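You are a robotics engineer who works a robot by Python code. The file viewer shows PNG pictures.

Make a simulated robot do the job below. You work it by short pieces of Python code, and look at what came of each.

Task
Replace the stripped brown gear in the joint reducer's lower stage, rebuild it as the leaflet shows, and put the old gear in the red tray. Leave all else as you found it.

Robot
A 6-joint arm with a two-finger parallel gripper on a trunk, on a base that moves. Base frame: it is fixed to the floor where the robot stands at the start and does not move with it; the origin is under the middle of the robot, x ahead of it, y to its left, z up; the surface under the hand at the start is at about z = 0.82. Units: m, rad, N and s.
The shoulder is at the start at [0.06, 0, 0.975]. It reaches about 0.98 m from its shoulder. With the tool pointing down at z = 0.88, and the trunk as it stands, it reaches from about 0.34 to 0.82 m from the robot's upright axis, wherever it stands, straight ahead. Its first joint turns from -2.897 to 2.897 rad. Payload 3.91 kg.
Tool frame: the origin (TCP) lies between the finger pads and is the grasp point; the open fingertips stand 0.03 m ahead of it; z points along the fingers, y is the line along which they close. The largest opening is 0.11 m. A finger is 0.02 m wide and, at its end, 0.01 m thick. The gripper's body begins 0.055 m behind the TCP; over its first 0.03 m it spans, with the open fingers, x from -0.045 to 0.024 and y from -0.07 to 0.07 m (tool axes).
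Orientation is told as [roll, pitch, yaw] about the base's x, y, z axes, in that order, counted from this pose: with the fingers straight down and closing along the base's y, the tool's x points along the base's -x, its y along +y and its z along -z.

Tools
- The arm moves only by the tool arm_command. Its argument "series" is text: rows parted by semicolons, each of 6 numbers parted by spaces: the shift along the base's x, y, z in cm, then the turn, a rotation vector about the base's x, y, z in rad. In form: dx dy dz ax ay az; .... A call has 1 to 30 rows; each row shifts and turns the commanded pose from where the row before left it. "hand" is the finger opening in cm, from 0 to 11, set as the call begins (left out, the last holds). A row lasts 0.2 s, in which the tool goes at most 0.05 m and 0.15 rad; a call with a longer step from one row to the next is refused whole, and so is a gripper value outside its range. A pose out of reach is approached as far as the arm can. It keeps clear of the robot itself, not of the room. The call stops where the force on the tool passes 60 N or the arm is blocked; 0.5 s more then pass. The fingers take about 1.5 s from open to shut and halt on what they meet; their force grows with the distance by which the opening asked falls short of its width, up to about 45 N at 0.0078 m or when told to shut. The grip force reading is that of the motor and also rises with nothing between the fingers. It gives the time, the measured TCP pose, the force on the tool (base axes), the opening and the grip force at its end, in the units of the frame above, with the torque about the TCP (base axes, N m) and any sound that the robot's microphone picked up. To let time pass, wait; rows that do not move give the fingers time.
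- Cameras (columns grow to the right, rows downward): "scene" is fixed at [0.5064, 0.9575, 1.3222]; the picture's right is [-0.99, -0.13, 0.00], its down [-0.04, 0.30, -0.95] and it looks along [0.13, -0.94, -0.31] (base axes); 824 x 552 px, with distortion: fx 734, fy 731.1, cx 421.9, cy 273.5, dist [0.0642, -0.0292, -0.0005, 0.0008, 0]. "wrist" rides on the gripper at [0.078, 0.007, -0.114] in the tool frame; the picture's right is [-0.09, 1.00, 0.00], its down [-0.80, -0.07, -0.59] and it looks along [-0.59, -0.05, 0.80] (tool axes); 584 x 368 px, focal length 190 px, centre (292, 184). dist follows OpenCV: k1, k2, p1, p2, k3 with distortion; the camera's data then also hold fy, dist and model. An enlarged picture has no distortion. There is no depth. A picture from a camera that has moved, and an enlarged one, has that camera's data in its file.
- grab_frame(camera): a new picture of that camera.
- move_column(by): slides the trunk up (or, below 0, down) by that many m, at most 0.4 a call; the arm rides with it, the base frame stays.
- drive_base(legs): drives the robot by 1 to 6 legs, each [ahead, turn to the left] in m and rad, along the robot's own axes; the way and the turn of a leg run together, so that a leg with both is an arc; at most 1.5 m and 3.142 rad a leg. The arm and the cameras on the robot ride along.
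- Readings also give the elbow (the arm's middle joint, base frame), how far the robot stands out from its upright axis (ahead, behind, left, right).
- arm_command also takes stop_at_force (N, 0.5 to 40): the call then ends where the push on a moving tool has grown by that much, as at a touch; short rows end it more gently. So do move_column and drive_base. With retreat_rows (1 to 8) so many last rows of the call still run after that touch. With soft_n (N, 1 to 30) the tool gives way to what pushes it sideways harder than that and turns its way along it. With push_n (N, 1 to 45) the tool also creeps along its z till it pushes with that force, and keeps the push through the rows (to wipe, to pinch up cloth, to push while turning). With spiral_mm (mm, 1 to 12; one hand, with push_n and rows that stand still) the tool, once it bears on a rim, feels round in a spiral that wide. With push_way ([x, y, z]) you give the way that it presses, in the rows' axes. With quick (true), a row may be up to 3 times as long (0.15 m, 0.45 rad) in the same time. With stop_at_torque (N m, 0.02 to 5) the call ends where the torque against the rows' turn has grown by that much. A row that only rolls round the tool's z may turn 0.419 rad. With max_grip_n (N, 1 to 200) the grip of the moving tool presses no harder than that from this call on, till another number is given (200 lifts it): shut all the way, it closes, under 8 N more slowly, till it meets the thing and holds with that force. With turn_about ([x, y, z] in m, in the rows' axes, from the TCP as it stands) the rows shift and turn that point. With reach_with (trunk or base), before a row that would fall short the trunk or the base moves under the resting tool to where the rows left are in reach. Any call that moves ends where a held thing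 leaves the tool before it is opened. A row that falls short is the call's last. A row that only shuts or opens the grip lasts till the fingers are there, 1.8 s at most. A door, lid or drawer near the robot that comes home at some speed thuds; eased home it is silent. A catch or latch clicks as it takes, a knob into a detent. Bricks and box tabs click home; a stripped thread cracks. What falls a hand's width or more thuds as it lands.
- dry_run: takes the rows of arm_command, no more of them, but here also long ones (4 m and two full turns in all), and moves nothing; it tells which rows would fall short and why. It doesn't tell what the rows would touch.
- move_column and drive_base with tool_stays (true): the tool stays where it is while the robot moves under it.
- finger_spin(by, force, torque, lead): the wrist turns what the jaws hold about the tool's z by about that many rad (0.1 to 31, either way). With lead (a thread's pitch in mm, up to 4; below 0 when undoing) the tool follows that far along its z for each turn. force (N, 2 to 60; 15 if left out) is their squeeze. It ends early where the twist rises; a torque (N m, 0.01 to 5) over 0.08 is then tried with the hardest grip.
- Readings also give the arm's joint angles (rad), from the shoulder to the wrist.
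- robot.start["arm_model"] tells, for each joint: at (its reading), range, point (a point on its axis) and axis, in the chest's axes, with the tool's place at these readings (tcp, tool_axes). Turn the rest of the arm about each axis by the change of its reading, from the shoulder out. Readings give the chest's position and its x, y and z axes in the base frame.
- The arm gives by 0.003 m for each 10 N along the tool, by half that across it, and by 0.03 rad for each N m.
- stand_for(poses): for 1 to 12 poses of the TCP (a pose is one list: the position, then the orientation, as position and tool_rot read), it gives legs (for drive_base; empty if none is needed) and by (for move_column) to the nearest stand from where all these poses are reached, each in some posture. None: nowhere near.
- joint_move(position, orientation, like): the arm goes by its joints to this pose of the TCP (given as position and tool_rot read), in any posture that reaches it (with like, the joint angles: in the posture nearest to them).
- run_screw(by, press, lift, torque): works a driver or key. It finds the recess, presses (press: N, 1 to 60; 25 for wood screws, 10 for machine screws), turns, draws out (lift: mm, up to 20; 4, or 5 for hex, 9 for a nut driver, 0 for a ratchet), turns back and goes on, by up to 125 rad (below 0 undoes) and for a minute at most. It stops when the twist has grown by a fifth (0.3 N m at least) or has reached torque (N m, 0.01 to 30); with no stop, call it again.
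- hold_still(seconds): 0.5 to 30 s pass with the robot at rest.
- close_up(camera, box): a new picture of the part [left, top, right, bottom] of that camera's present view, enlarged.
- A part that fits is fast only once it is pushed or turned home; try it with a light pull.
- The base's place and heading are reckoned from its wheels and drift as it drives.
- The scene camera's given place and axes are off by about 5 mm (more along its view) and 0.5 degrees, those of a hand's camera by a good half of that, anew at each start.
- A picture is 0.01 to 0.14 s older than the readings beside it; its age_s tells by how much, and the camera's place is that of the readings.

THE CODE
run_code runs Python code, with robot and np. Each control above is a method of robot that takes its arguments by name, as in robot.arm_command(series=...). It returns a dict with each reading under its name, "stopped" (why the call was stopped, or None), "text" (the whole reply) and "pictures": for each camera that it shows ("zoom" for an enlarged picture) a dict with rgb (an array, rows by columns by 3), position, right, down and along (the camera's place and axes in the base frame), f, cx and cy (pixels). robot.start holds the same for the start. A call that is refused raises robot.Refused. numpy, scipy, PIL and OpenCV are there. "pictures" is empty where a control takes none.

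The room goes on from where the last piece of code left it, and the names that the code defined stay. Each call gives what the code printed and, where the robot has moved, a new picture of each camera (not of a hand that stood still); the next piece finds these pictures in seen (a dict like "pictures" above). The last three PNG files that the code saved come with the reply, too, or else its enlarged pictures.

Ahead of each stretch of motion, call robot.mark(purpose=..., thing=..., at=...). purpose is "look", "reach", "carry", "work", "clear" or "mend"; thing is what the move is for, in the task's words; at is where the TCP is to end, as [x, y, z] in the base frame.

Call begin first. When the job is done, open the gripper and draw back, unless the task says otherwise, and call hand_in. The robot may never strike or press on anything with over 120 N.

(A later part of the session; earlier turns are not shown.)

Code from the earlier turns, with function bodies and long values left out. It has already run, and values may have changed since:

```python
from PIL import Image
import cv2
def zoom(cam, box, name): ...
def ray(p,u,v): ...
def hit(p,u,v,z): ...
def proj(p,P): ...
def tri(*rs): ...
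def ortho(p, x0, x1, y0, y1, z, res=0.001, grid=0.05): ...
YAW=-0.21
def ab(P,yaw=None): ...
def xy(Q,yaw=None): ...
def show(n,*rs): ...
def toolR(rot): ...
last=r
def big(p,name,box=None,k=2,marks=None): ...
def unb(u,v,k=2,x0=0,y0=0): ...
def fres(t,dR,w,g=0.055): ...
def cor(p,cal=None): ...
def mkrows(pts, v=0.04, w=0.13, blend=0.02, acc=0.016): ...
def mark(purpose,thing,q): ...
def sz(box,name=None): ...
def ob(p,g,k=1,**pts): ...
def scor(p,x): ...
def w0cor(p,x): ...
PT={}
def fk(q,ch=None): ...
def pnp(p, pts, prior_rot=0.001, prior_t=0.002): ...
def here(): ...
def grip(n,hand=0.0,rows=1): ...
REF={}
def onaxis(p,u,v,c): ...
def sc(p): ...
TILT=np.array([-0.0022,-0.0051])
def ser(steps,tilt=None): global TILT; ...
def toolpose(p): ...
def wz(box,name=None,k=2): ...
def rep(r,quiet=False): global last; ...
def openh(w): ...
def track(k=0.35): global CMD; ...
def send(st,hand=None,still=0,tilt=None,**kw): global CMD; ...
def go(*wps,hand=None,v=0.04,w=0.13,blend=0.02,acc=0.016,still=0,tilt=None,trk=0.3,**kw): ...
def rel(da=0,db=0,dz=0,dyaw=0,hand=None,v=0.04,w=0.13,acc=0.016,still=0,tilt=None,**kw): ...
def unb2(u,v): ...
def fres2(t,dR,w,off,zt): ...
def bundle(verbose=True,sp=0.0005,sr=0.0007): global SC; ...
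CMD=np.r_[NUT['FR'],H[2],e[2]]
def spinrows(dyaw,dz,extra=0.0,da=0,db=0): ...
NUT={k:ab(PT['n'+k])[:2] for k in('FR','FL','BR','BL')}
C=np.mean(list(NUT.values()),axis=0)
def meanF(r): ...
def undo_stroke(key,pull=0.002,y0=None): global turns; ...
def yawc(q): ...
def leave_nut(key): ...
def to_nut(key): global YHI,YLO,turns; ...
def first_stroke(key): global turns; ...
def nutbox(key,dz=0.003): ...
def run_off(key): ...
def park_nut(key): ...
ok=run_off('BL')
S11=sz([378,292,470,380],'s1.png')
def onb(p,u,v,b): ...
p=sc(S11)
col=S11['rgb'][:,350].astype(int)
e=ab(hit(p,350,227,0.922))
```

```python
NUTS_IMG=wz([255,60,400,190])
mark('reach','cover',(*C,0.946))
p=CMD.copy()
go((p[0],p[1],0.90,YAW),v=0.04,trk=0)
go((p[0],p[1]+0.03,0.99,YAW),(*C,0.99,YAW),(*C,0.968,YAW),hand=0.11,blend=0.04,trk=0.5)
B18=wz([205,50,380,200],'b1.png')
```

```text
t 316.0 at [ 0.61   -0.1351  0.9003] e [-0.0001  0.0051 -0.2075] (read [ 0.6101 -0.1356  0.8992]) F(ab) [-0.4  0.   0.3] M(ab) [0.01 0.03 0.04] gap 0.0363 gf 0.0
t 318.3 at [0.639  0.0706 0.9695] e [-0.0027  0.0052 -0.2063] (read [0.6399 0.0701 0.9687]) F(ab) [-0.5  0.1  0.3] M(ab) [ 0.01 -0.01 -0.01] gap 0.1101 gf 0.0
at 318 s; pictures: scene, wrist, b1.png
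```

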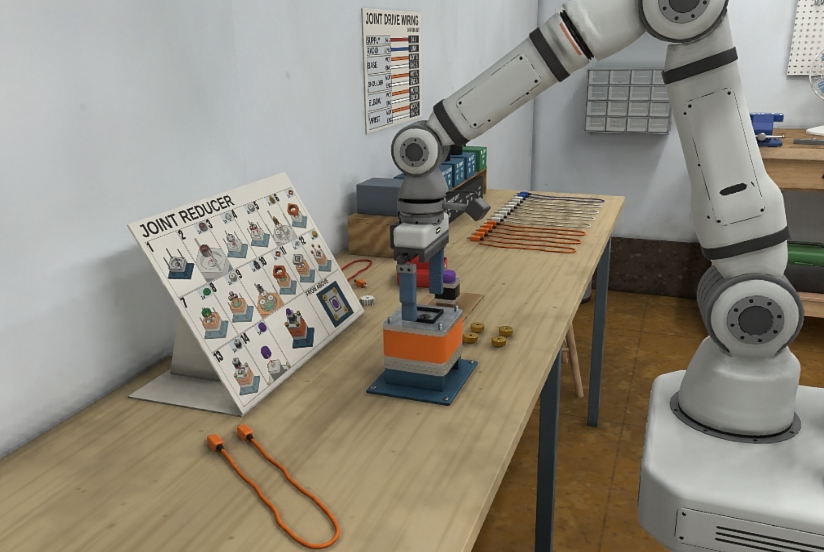

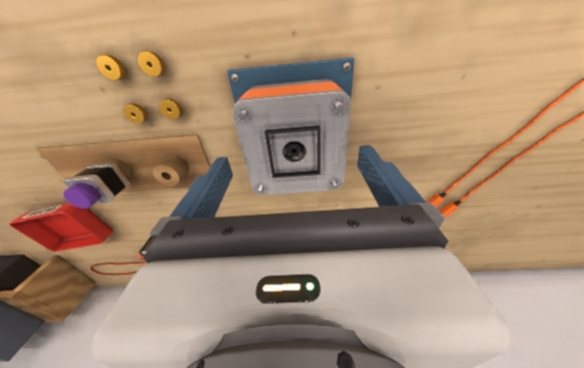

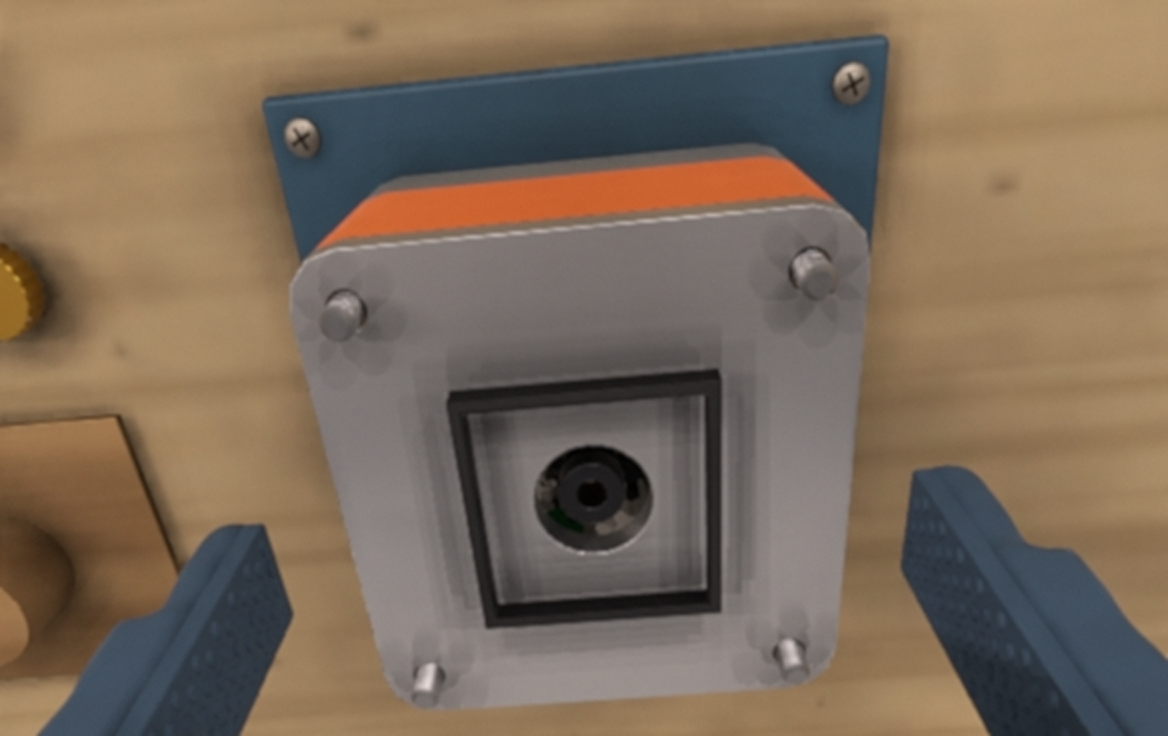

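```python
STUD={k:np.r_[xy(NUT[k]),0.931] for k in NUT}
def top(p,c,z,half=0.06,res=0.0001,corr=True):
    # top view in bench axes: up = +a, left = +b
    q=cor(p) if corr else p
    n=int(round(2*half/res));g=(np.arange(n)-(n-1)/2)*res
    A,B=np.meshgrid(c[0]-g,c[1]-g,indexing='ij');cy,sy=np.cos(YAW),np.sin(YAW)
    uv=proj(q,np.c_[(cy*A-sy*B).ravel(),(sy*A+cy*B).ravel(),np.full(A.size,z)]).astype(np.float32)
    im=cv2.remap(p['rgb'],uv[:,0].reshape(A.shape),uv[:,1].reshape(A.shape),cv2.INTER_CUBIC)
    return im,(lambda u,v:np.array([c[0]-(v-(n-1)/2)*res,c[1]-(u-(n-1)/2)*res])),(lambda a,b:((c[1]-b)/res+(n-1)/2,(c[0]-a)/res+(n-1)/2))
pts=[(PT['sFR'],unb(301,138)),(PT['sFL'],unb(852,84)),(STUD['FR'],unb(339,324)),(STUD['FL'],unb(818,282)),(STUD['BR'],unb(424,697)),(STUD['BL'],unb(795,673))]
q,T,e,f=pnp(B18,pts);print(T,e,f.round(1))
for uv in [(330,490),(853,490),(580,226),(600,700)]: print(ab(hit(q,*unb(*uv),0.9216))[:2]-C)
go((*C,0.9462,YAW),v=0.012,tilt=(0,-0.003))
S12=sz([378,285,470,350],'s1.png')
```

```text
[0.6395 0.0707 0.971 ] [-0.0029  0.0057 -0.206 ] [ 1.4 -1.1 -1.8 -0.9 -0.8  0.4  0.5  0.6  0.7  0.6  0.1 -0.  -0.   0.5  0.3  0.2 -0.   0.8]
[-0.0059 -0.0507]
[0.0027 0.0502]
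[-0.0488  0.0017]
[ 0.0503 -0.0025]
t 319.2 at [0.6392 0.0709 0.9465] e [ 0.0016 -0.0015 -0.2156] (read [0.6394 0.072  0.9454]) F(ab) [ 0.  -1.   0.7] M(ab) [-0.01 -0.03 -0.01] gap 0.1101 gf 0.0
at 319 s; pictures: scene, wrist, s1.png
```

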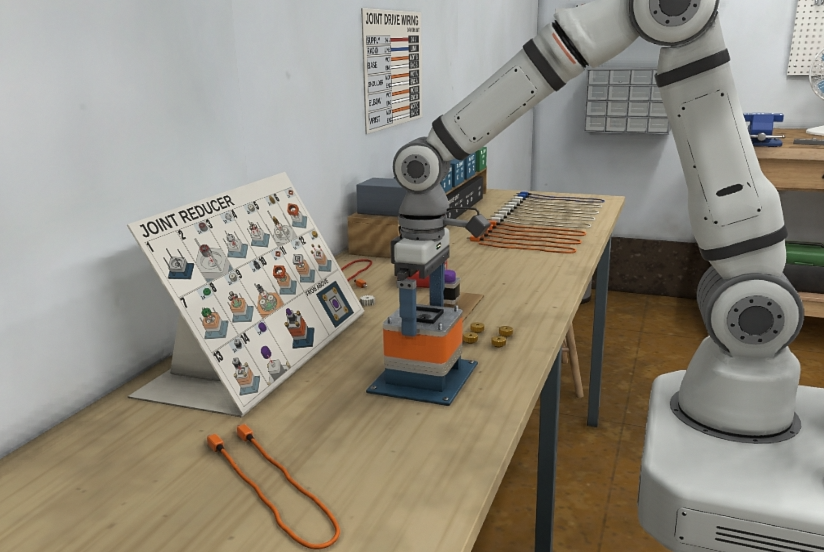

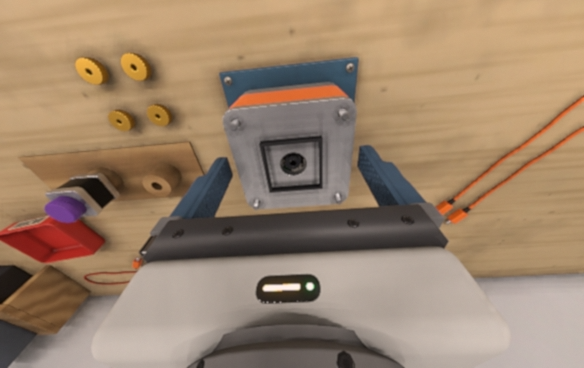

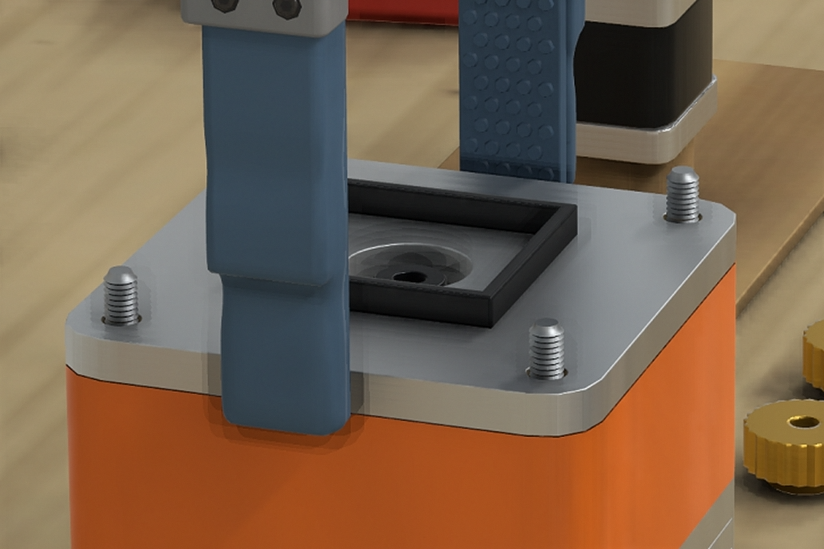

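```python
print(onb(sc(S12),290,432,0.0709+0.063),onb(sc(S12),380,417,C[1]+0.05))
rel(db=0.0007,dyaw=0.003,hand=0.105)
grip(25)
def ref(name,box=(205,50,385,215)):
    REF[name]=(here(),last['joint angles'],wz(list(box)),CMD.copy(),TILT.copy())
ref('cover_in')
S12=sz([378,285,470,350],'s1.png')
mark('carry','cover',(*C,0.975))
rel(dz=0.014,v=0.003,stop_at_force=12,still=0)
ref('cover_up')
big(REF['cover_up'][2],'b1.png')
S13=sz([378,285,470,350],'s2.png')
```

```text
[0.6383 0.1339 0.9146] [0.6264 0.1217 0.9141]
t 319.8 at [0.6391 0.0714 0.9451] e [ 0.0015 -0.0009 -0.2069] (read [0.6379 0.0716 0.9441]) F(ab) [ 0.5  0.7 -0.5] M(ab) [-0.01  0.05 -0.01] gap 0.1049 gf 0.0
t 320.8 at [0.6392 0.0721 0.9465] e [ 0.0008 -0.0018 -0.2053] (read [0.639  0.0714 0.946 ]) F(ab) [ 0.8 -0.2  0.9] M(ab) [ 0.    0.04 -0.02] gap 0.0975 gf 22.1 // mean force: [0.04, -0.01, 0.78]
t 322.3 at [0.6394 0.073  0.9591] e [-0.0004  0.0022 -0.2068] (read [0.6399 0.0718 0.9593]) F(ab) [-1.1 -0.5 -2.5] M(ab) [ 0.01  0.02 -0.02] gap 0.0975 gf 21.6
at 322 s; pictures: scene, wrist, s1.png, b1.png, s2.png
```

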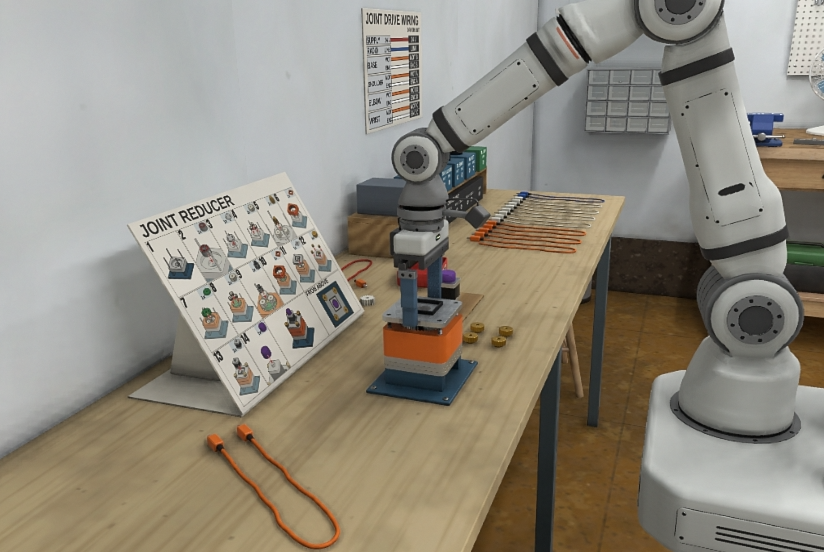

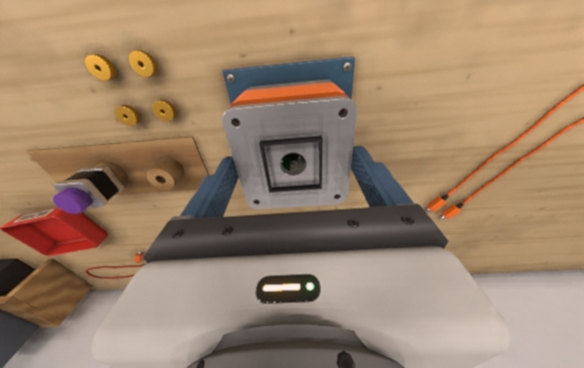

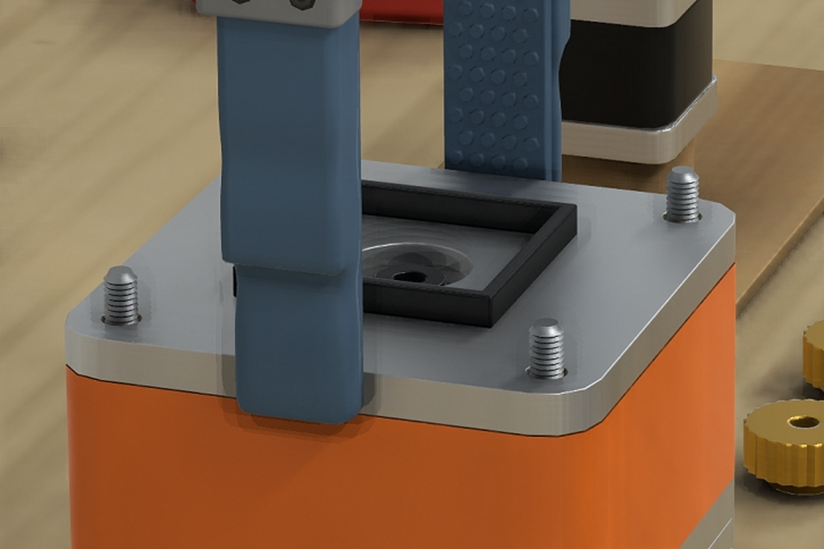

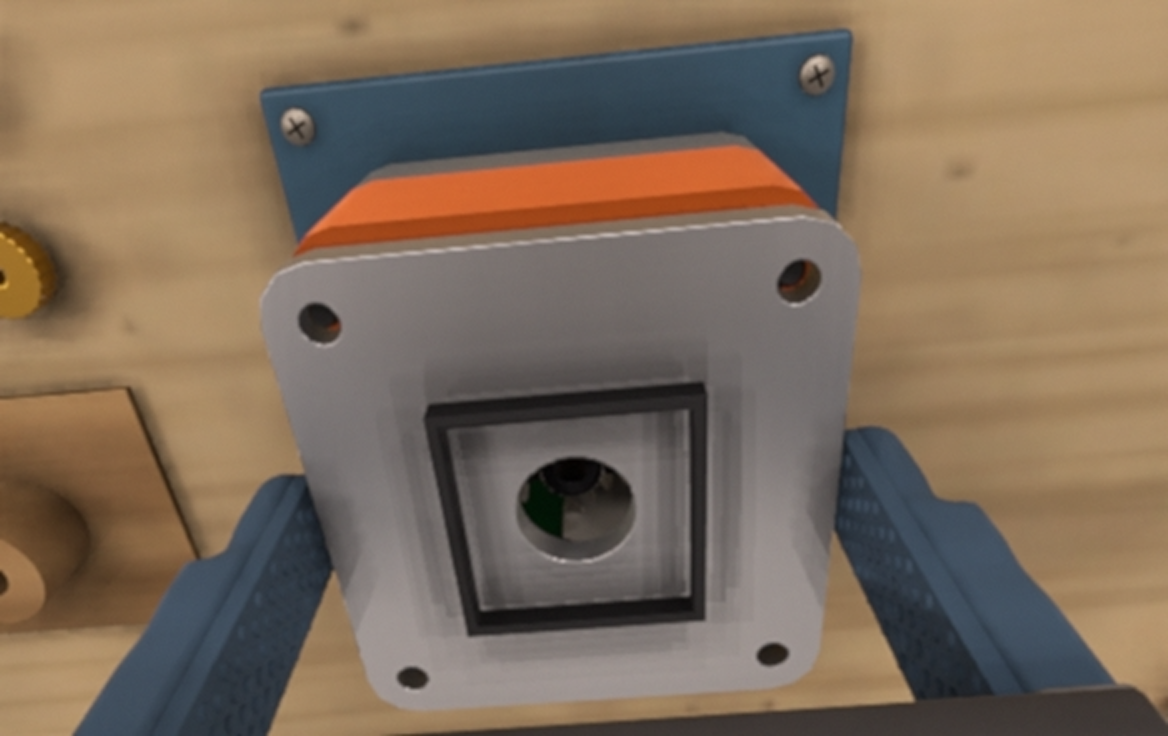

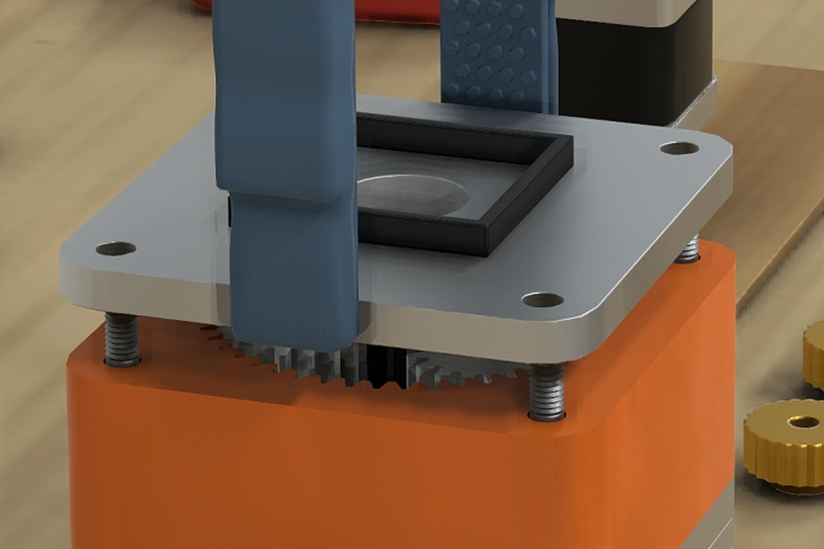

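```python
PC=np.array([0.715,0.225])
im,_,_=top(seen['wrist'],(0.68,0.2),0.82,half=0.2,res=0.0005,corr=True);Image.fromarray(im).save('o1.png')
mark('carry','cover',(*PC,0.853))
go((None,None,0.985),(*PC,0.985),(*PC,0.862),blend=0.03,v=0.035,acc=0.012)
rel(dz=-0.014,v=0.002,stop_at_force=4)
ref('cover_park')
```

```text
t 324.8 at [0.7162 0.225  0.8601] e [-0.0001 -0.0014 -0.2056] (read [0.7158 0.2245 0.8586]) F(ab) [ 0.7 -0.5 -1.6] M(ab) [ 0.01 -0.01  0.  ] gap 0.0975 gf 21.9
t 326.7 at [0.7153 0.2255 0.8521] e [-0.0003 -0.0003 -0.2062] (read [0.7159 0.2251 0.851 ]) F(ab) [-0.4  0.1 -2.3] M(ab) [-0.03 -0.03  0.02] gap 0.0975 gf 22.0 STOP: stopped in row 7: the force on the tool changed by as much as was asked; the commanded pose now lies on the ro
at 327 s; pictures: scene, wrist, o1.png
```

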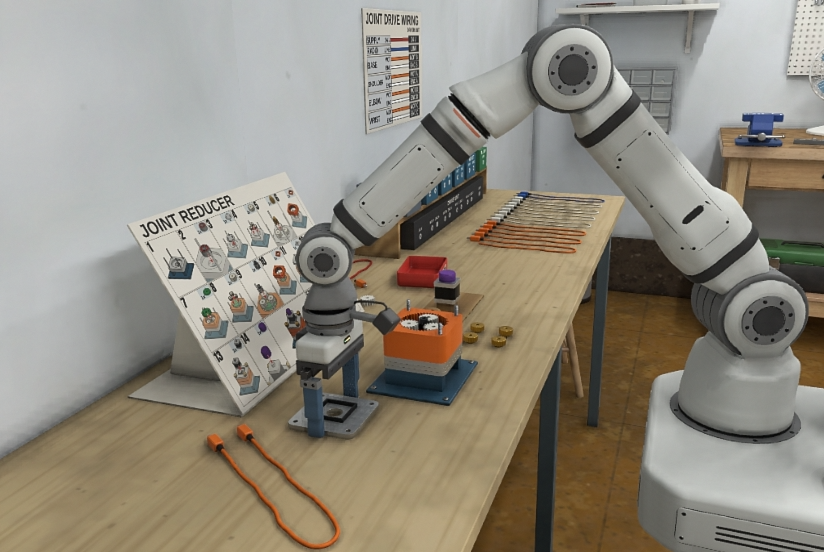

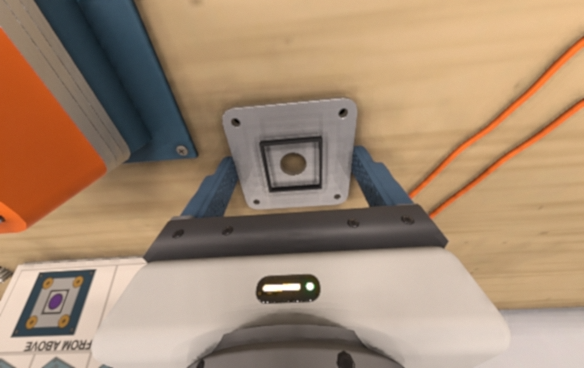

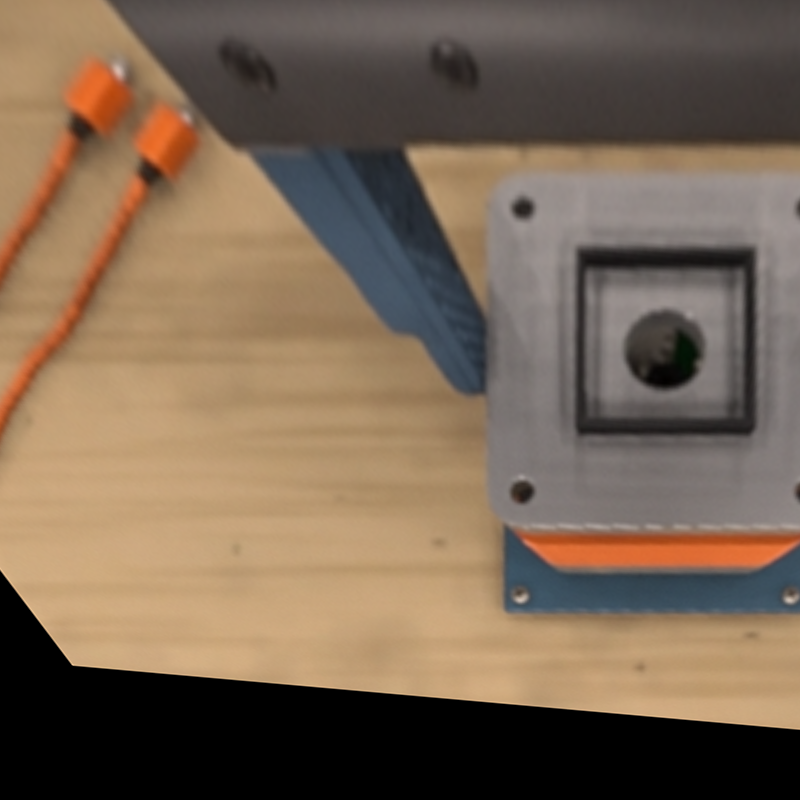

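```python
mark('clear','cover',(*PC,0.90))
openh(0.11)
ref('cover_park_open')
mark('reach','upper ring gear',(*C,0.968))
go((None,None,0.99),(*C,0.99),(*C,0.968),blend=0.035,trk=0.5)
B19=wz([205,50,380,200],'b1.png')
U1=wz([245,110,345,190],'b2.png')
S14=sz([378,295,470,360],'s1.png')
```

```text
t 327.6 at [0.7157 0.2257 0.8517] e [-0.0003 -0.0003 -0.2062] (read [0.716  0.2251 0.8507]) F(ab) [-0.4  0.2 -0.5] M(ab) [-0.04  0.02  0.  ] gap 0.1100 gf 0.1 // mean force: [-0.18, -0.02, -0.19]
t 330.2 at [0.6389 0.073  0.9674] e [ 0.0009 -0.0006 -0.2057] (read [0.6383 0.0726 0.9684]) F(ab) [ 0.  -0.5 -0.7] M(ab) [ 0.    0.   -0.02] gap 0.1100 gf 0.1
at 330 s; pictures: scene, wrist, b1.png, b2.png, s1.png
```

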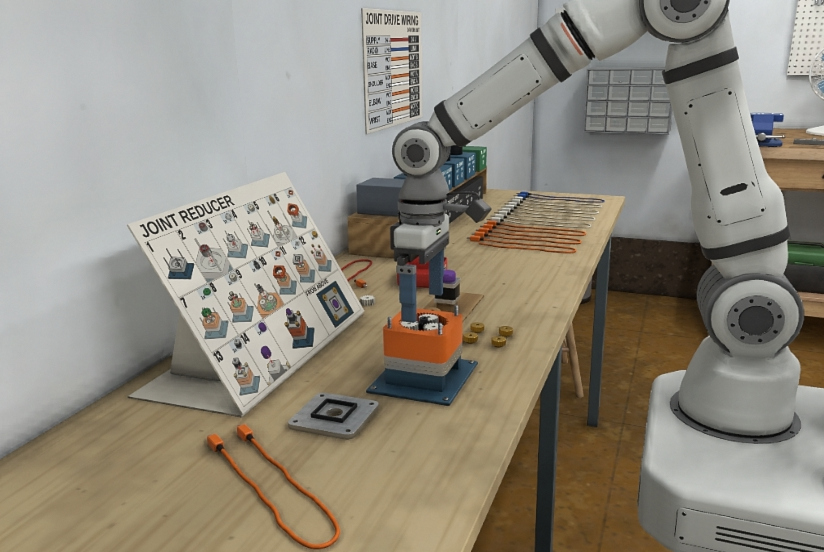

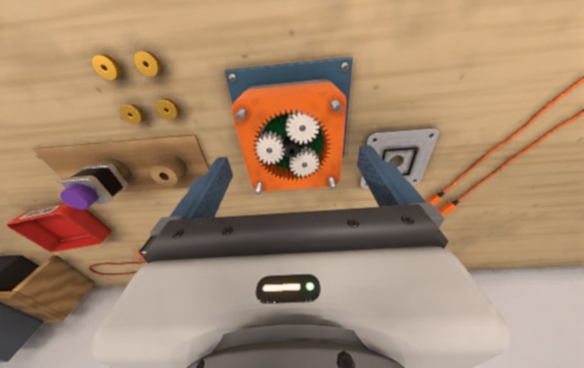

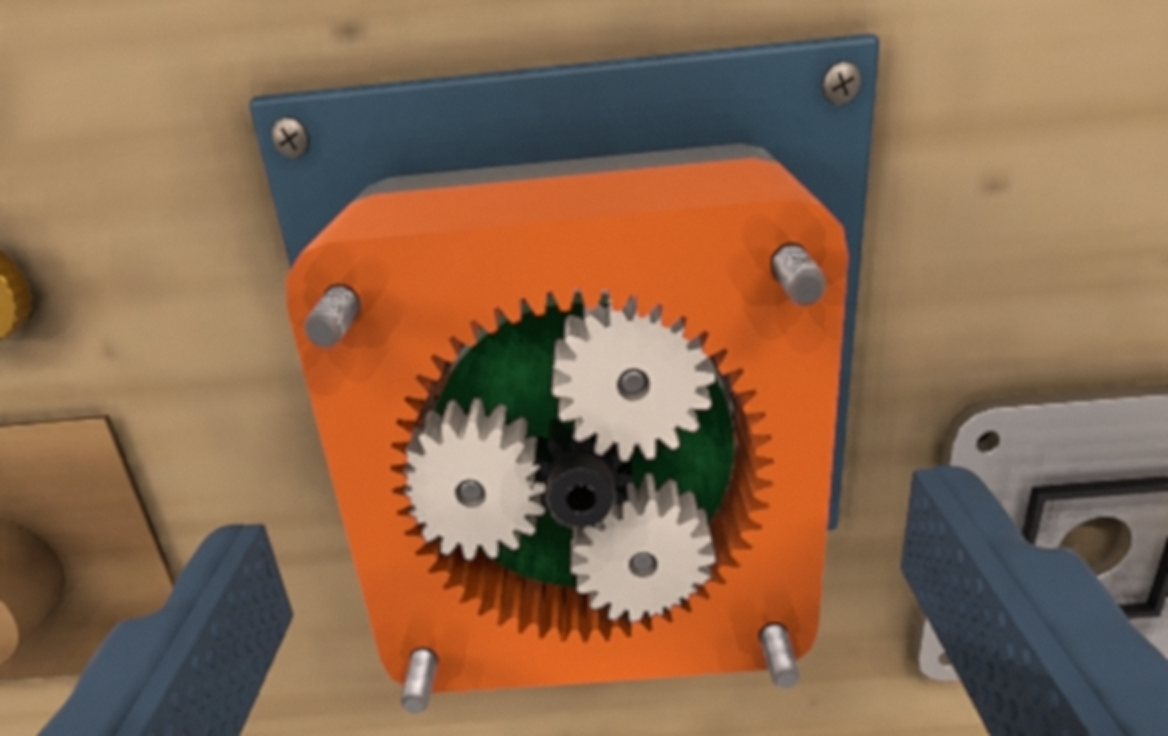

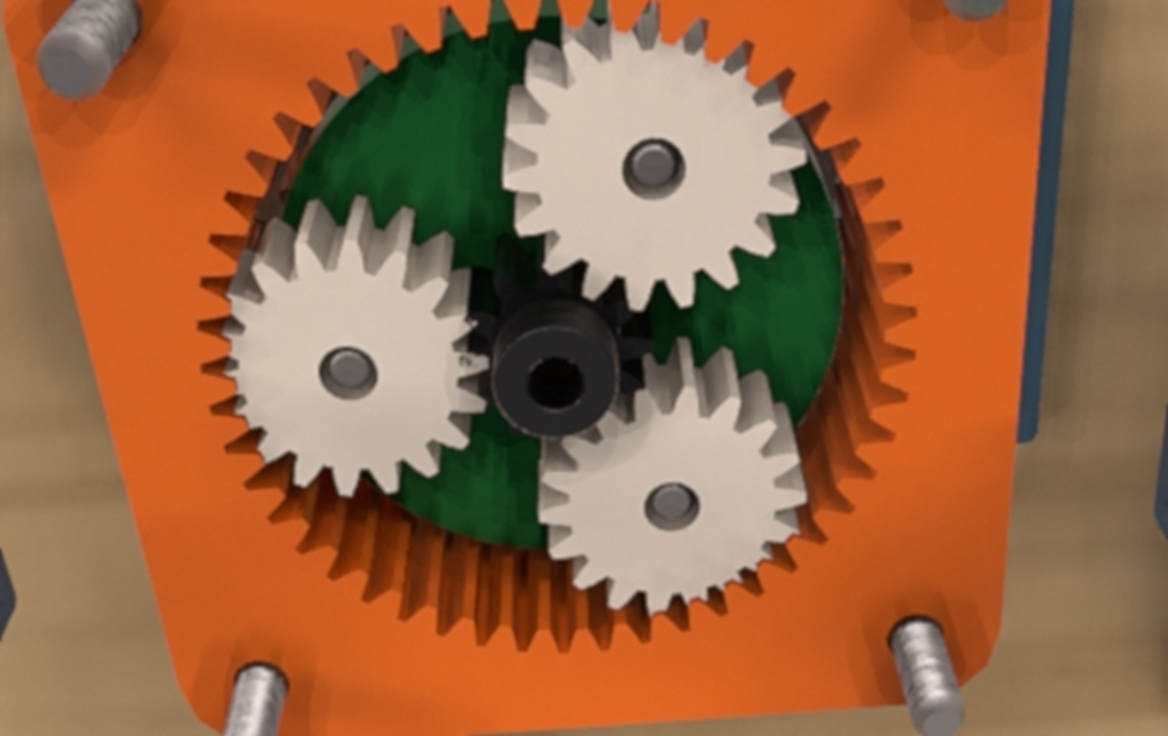

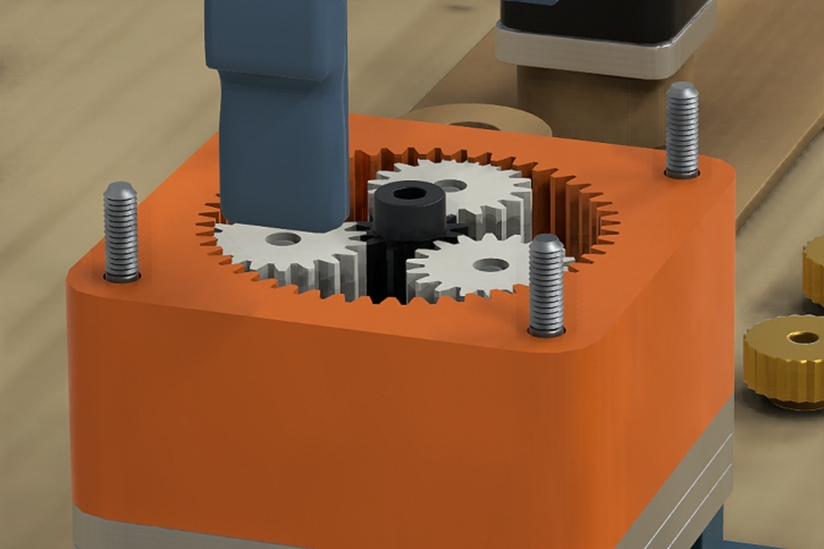

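```python
pts=[(PT['sFR'],unb(289,138)),(PT['sFL'],unb(842,83)),(STUD['FR'],unb(324,331)),(STUD['FL'],unb(807,287)),(STUD['BR'],unb(416,700)),(STUD['BL'],unb(785,676))]
q,T,e,f=pnp(B19,pts);print(T,e,f.round(1))
def setpose(T,e,*ps):
    for p in ps: p['pose']=(xy(T),toolR(e))
setpose(T,e,B19,U1)
p=sc(S14)
for n,w,s_ in [('pF',(654,169),(490,264)),('pR',(349,373),(449,185)),('pB',(672,507),(284,238)),('sun',(556,383),(410,193))]:
    P,er=tri(ray(cor(U1),*unb(*w)),ray(p,*s_));Q=ab(P);print(n,Q,Q[:2]-C,np.hypot(*(Q[:2]-C)),np.degrees(np.arctan2(Q[1]-C[1],Q[0]-C[0])),er)
print(onaxis(p,546,332,NUT['FL']),onaxis(p,122,277,NUT['BL']))
im,_,_=top(U1,C,0.9135,half=0.045,res=0.0001);Image.fromarray(im).save('o1.png')
im,_,_=top(U1,C,0.9115,half=0.045,res=0.0001);Image.fromarray(im).save('o2.png')
```

```text
[0.6389 0.0726 0.9701] [ 0.001  -0.0007 -0.2061] [ 1.6 -0.9 -1.4 -0.4  0.4 -0.9 -0.3  0.5 -0.8  1.6  0.4  0.2  0.1 -0.1 -0.3 -0.  -0.2  1.3]
pF [0.62   0.083  0.9128] [-0.0193  0.0113] 0.022398807391187353 149.71952911480165 [0.0003, 0.0003]
pR [0.6396 0.0489 0.9128] [ 0.0002 -0.0228] 0.02283677988390878 -89.39310076820703 [0.0004, 0.0004]
pB [0.659 0.083 0.913] [0.0197 0.0112] 0.022673285958639596 29.651581239872318 [0.0006, 0.0006]
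sun [0.6392 0.0714 0.9197] [-0.0002 -0.0003] 0.00035681793515456955 -118.24041933523804 [0.0005, 0.0005]
[0.6001 0.1108 0.9133] [0.6784 0.1108 0.9135]
at 330 s; pictures: o1.png, o2.png
```

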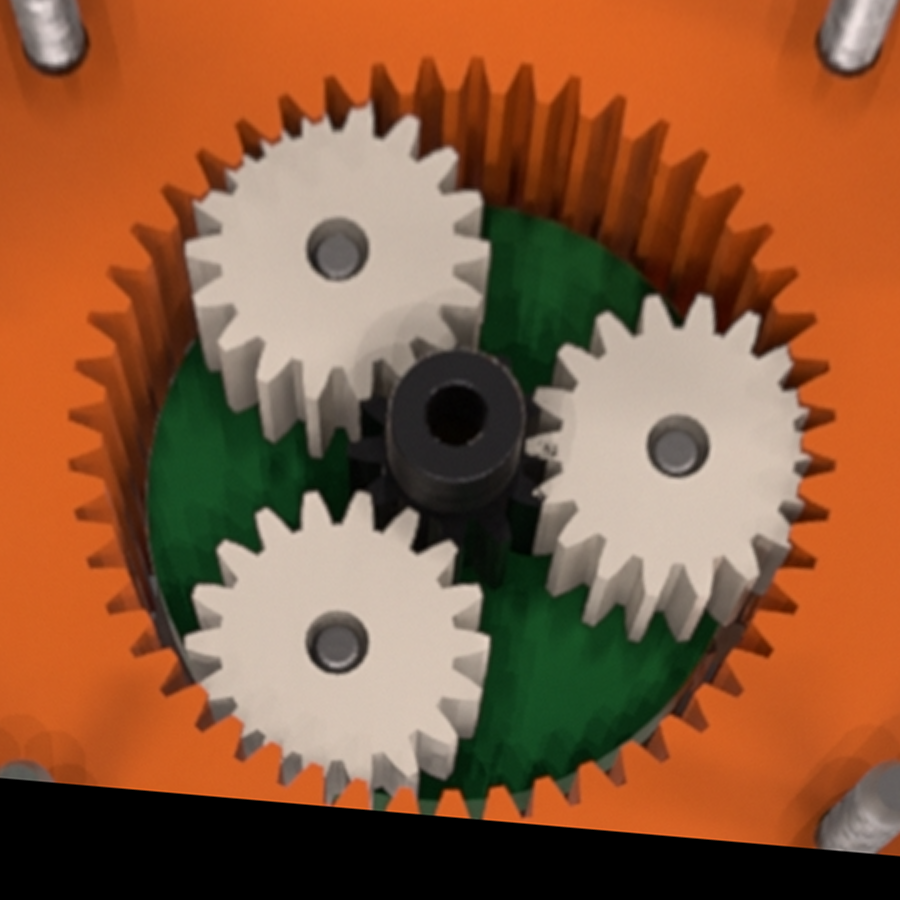

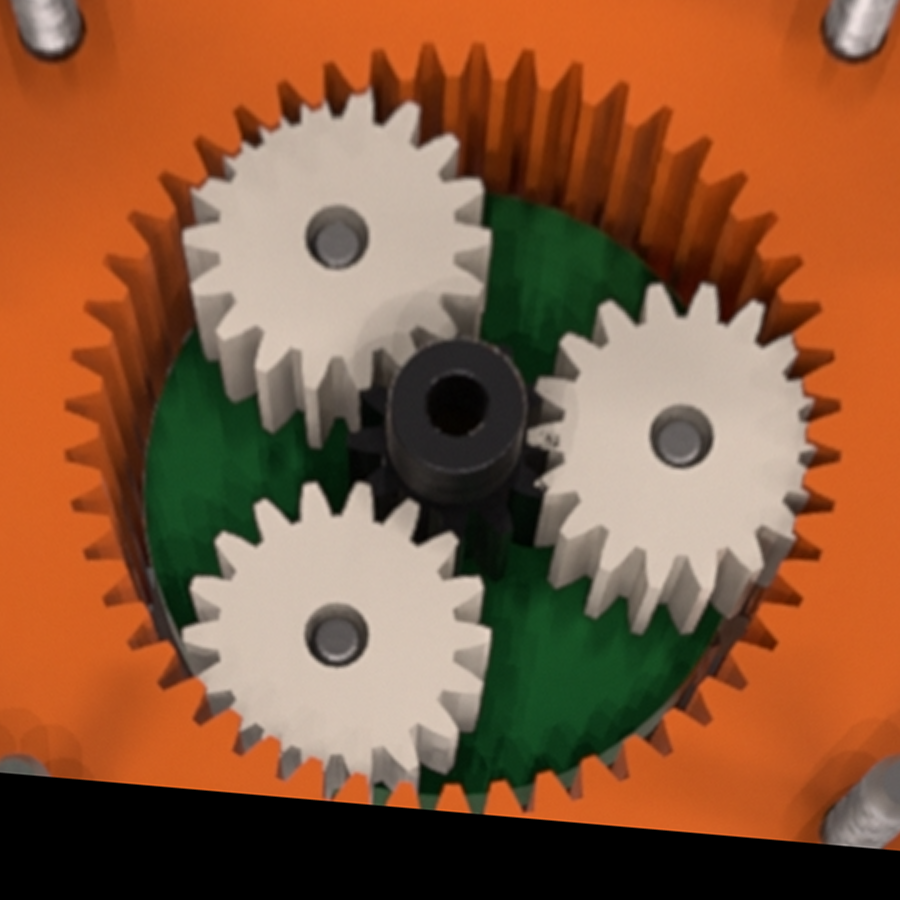

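```python
STUD={k:np.r_[xy(NUT[k]),0.9302] for k in NUT}
mark('reach','upper ring gear',(*C,0.929))
go((C[0],C[1]-0.0003,0.929,YAW-0.002),v=0.018)
grip(25)
ref('ring2_in')
mark('carry','upper ring gear',(*C,0.985))
rel(dz=0.03,v=0.004,stop_at_force=12)
ref('ring2_up')
big(REF['ring2_up'][2],'b1.png')
S15=sz([378,285,470,365],'s1.png')
```

```text
t 331.2 at [0.6381 0.0736 0.9287] e [-0.0002  0.0014 -0.2154] (read [0.6399 0.0745 0.9278]) F(ab) [ 0.7 -0.3 -0.5] M(ab) [ 0.02  0.02 -0.03] gap 0.1100 gf 0.0
t 332.2 at [0.6383 0.0722 0.9284] e [-0.0012  0.0026 -0.2147] (read [0.638  0.0726 0.9276]) F(ab) [ 1.2 -2.8  0.4] M(ab) [ 0.06  0.02 -0.02] gap 0.0975 gf 22.1 // mean force: [-0.52, -2.01, 0.14]
t 334.3 at [0.6388 0.0714 0.9603] e [-0.0014  0.0024 -0.2148] (read [0.6384 0.0718 0.9594]) F(ab) [-0.3  0.  -0.9] M(ab) [ 0.01 -0.02  0.  ] gap 0.0975 gf 22.4
at 334 s; pictures: scene, wrist, b1.png, s1.png
```

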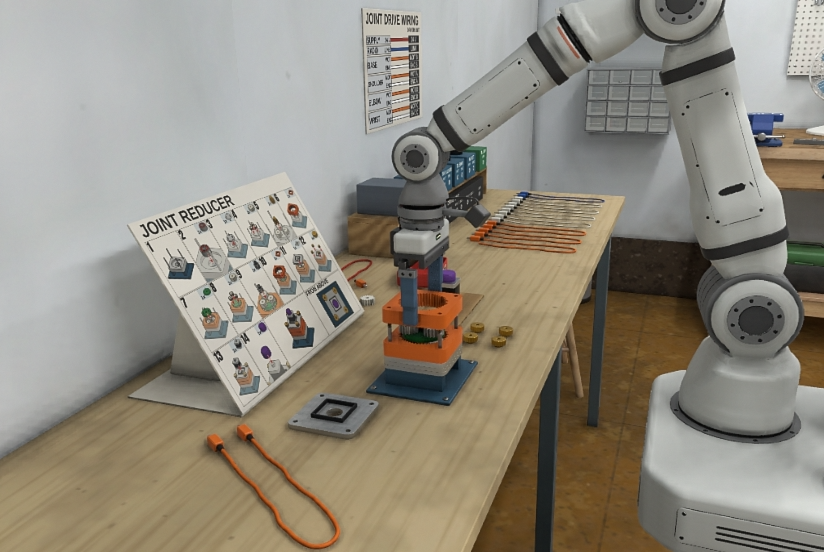

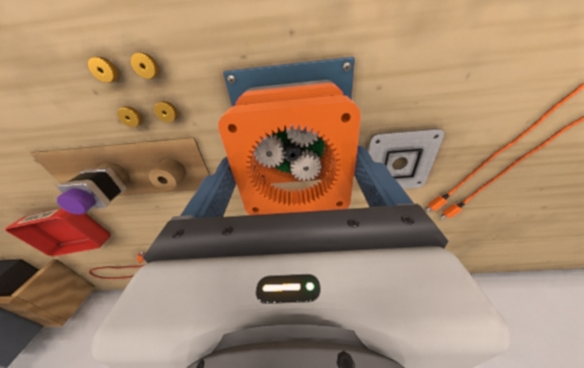

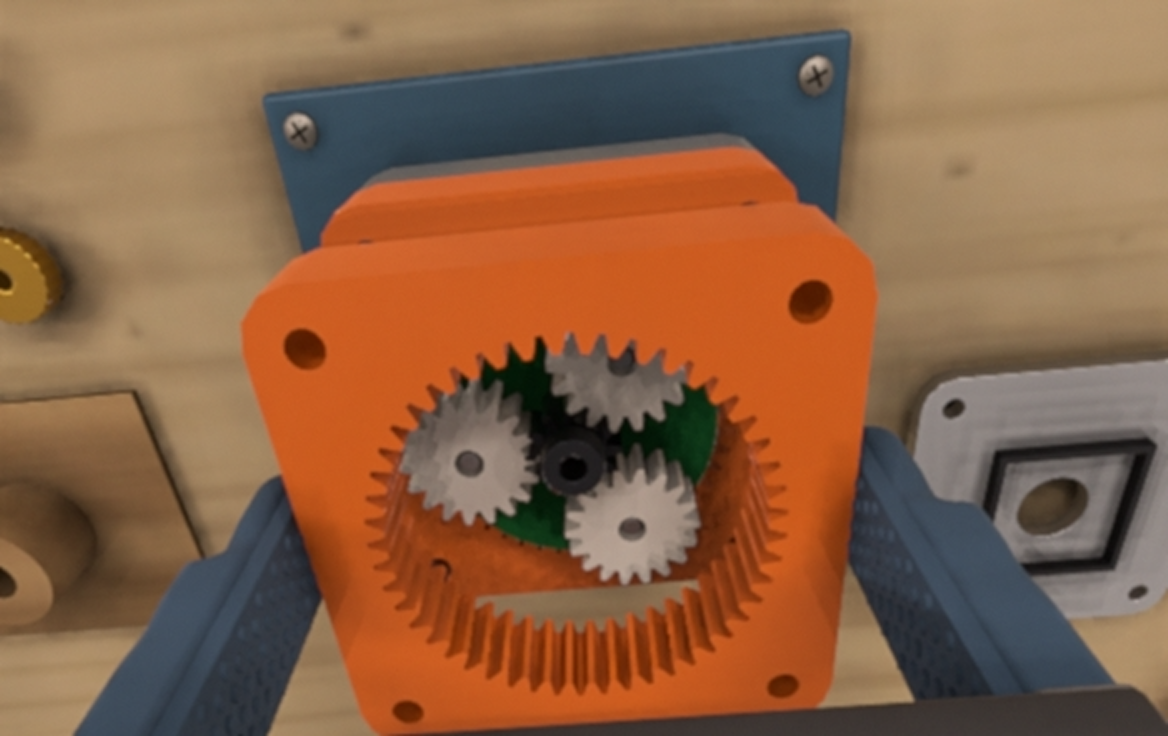

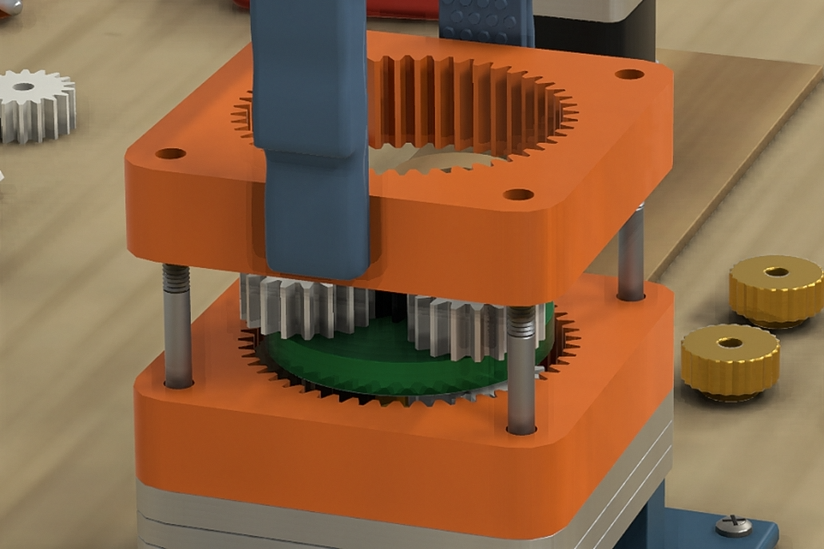

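```python
PR2=np.array([0.59,0.225])
mark('carry','upper ring gear',(*PR2,0.856))
rel(dz=0.012,v=0.005)
ref('ring2_top')
go((None,None,1.0),(*PR2,0.99),(*PR2,0.865),blend=0.025,v=0.035,acc=0.012)
rel(dz=-0.014,v=0.002,stop_at_force=4)
ref('ring2_park')
S16=sz([378,300,470,365],'s1.png')
```

```text
t 335.3 at [0.6384 0.0713 0.9712] e [-0.0018  0.0013 -0.2138] (read [0.6384 0.0706 0.9709]) F(ab) [ 0.1  0.3 -1.5] M(ab) [-0.01 -0.04 -0.01] gap 0.0975 gf 22.2
t 337.9 at [0.5907 0.2251 0.8653] e [-0.001   0.0021 -0.2152] (read [0.5908 0.2245 0.8641]) F(ab) [-0.3  0.3 -2.5] M(ab) [-0.01  0.03 -0.01] gap 0.0975 gf 21.6
t 339.9 at [0.5914 0.225  0.856 ] e [-0.0011  0.0013 -0.2143] (read [0.5917 0.225  0.8544]) F(ab) [-0.2 -0.  -1.2] M(ab) [0.   0.03 0.  ] gap 0.0975 gf 22.1 STOP: stopped in row 7: the force on the tool changed by as much as was asked; the commanded pose now lies on the ro
at 340 s; pictures: scene, wrist, s1.png
```

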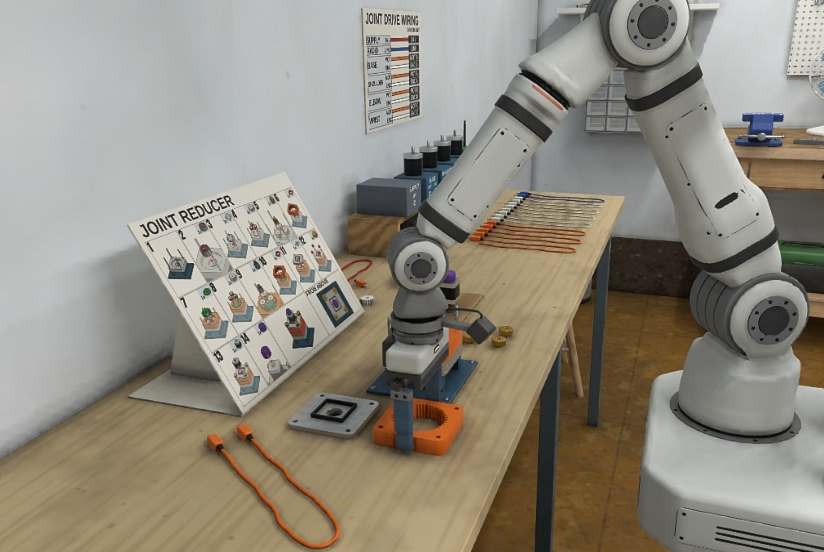

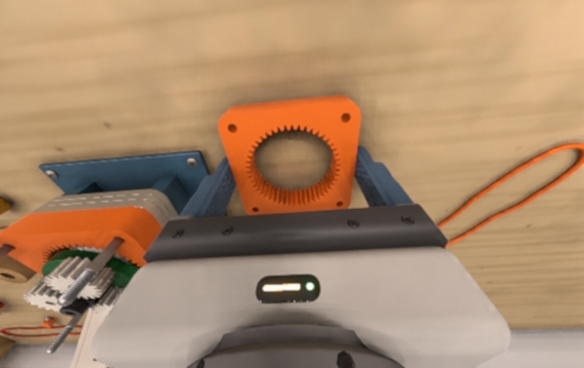

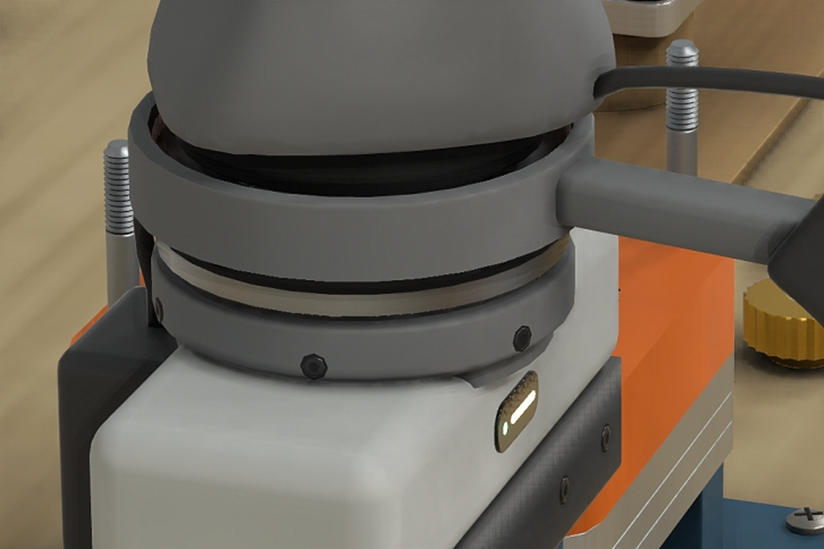

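```python
mark('clear','upper ring gear',(*PR2,0.90))
openh(0.11)
ref('ring2_park_open')
mark('reach','green carrier',(*C,0.975))
go((None,None,0.995),(*C,0.995),(*C,0.975),blend=0.035,trk=0.5)
B20=wz([205,50,380,200],'b1.png')
U2=wz([245,105,345,180],'b2.png')
S17=sz([378,300,470,365],'s1.png')
```

```text
t 340.7 at [0.5898 0.2243 0.856 ] e [-0.0015  0.0013 -0.2148] (read [0.5903 0.2244 0.8546]) F(ab) [ 0.  -0.2  0.4] M(ab) [ 0.02 -0.02 -0.02] gap 0.1100 gf 0.2 // mean force: [0.1, -0.21, -0.31]
t 343.2 at [0.6392 0.0713 0.9749] e [ 0.0002  0.0022 -0.2135] (read [0.6387 0.0713 0.9755]) F(ab) [-0.2  0.5 -0.1] M(ab) [-0.02 -0.    0.02] gap 0.1100 gf 0.1
at 343 s; pictures: scene, wrist, b1.png, b2.png, s1.png
```

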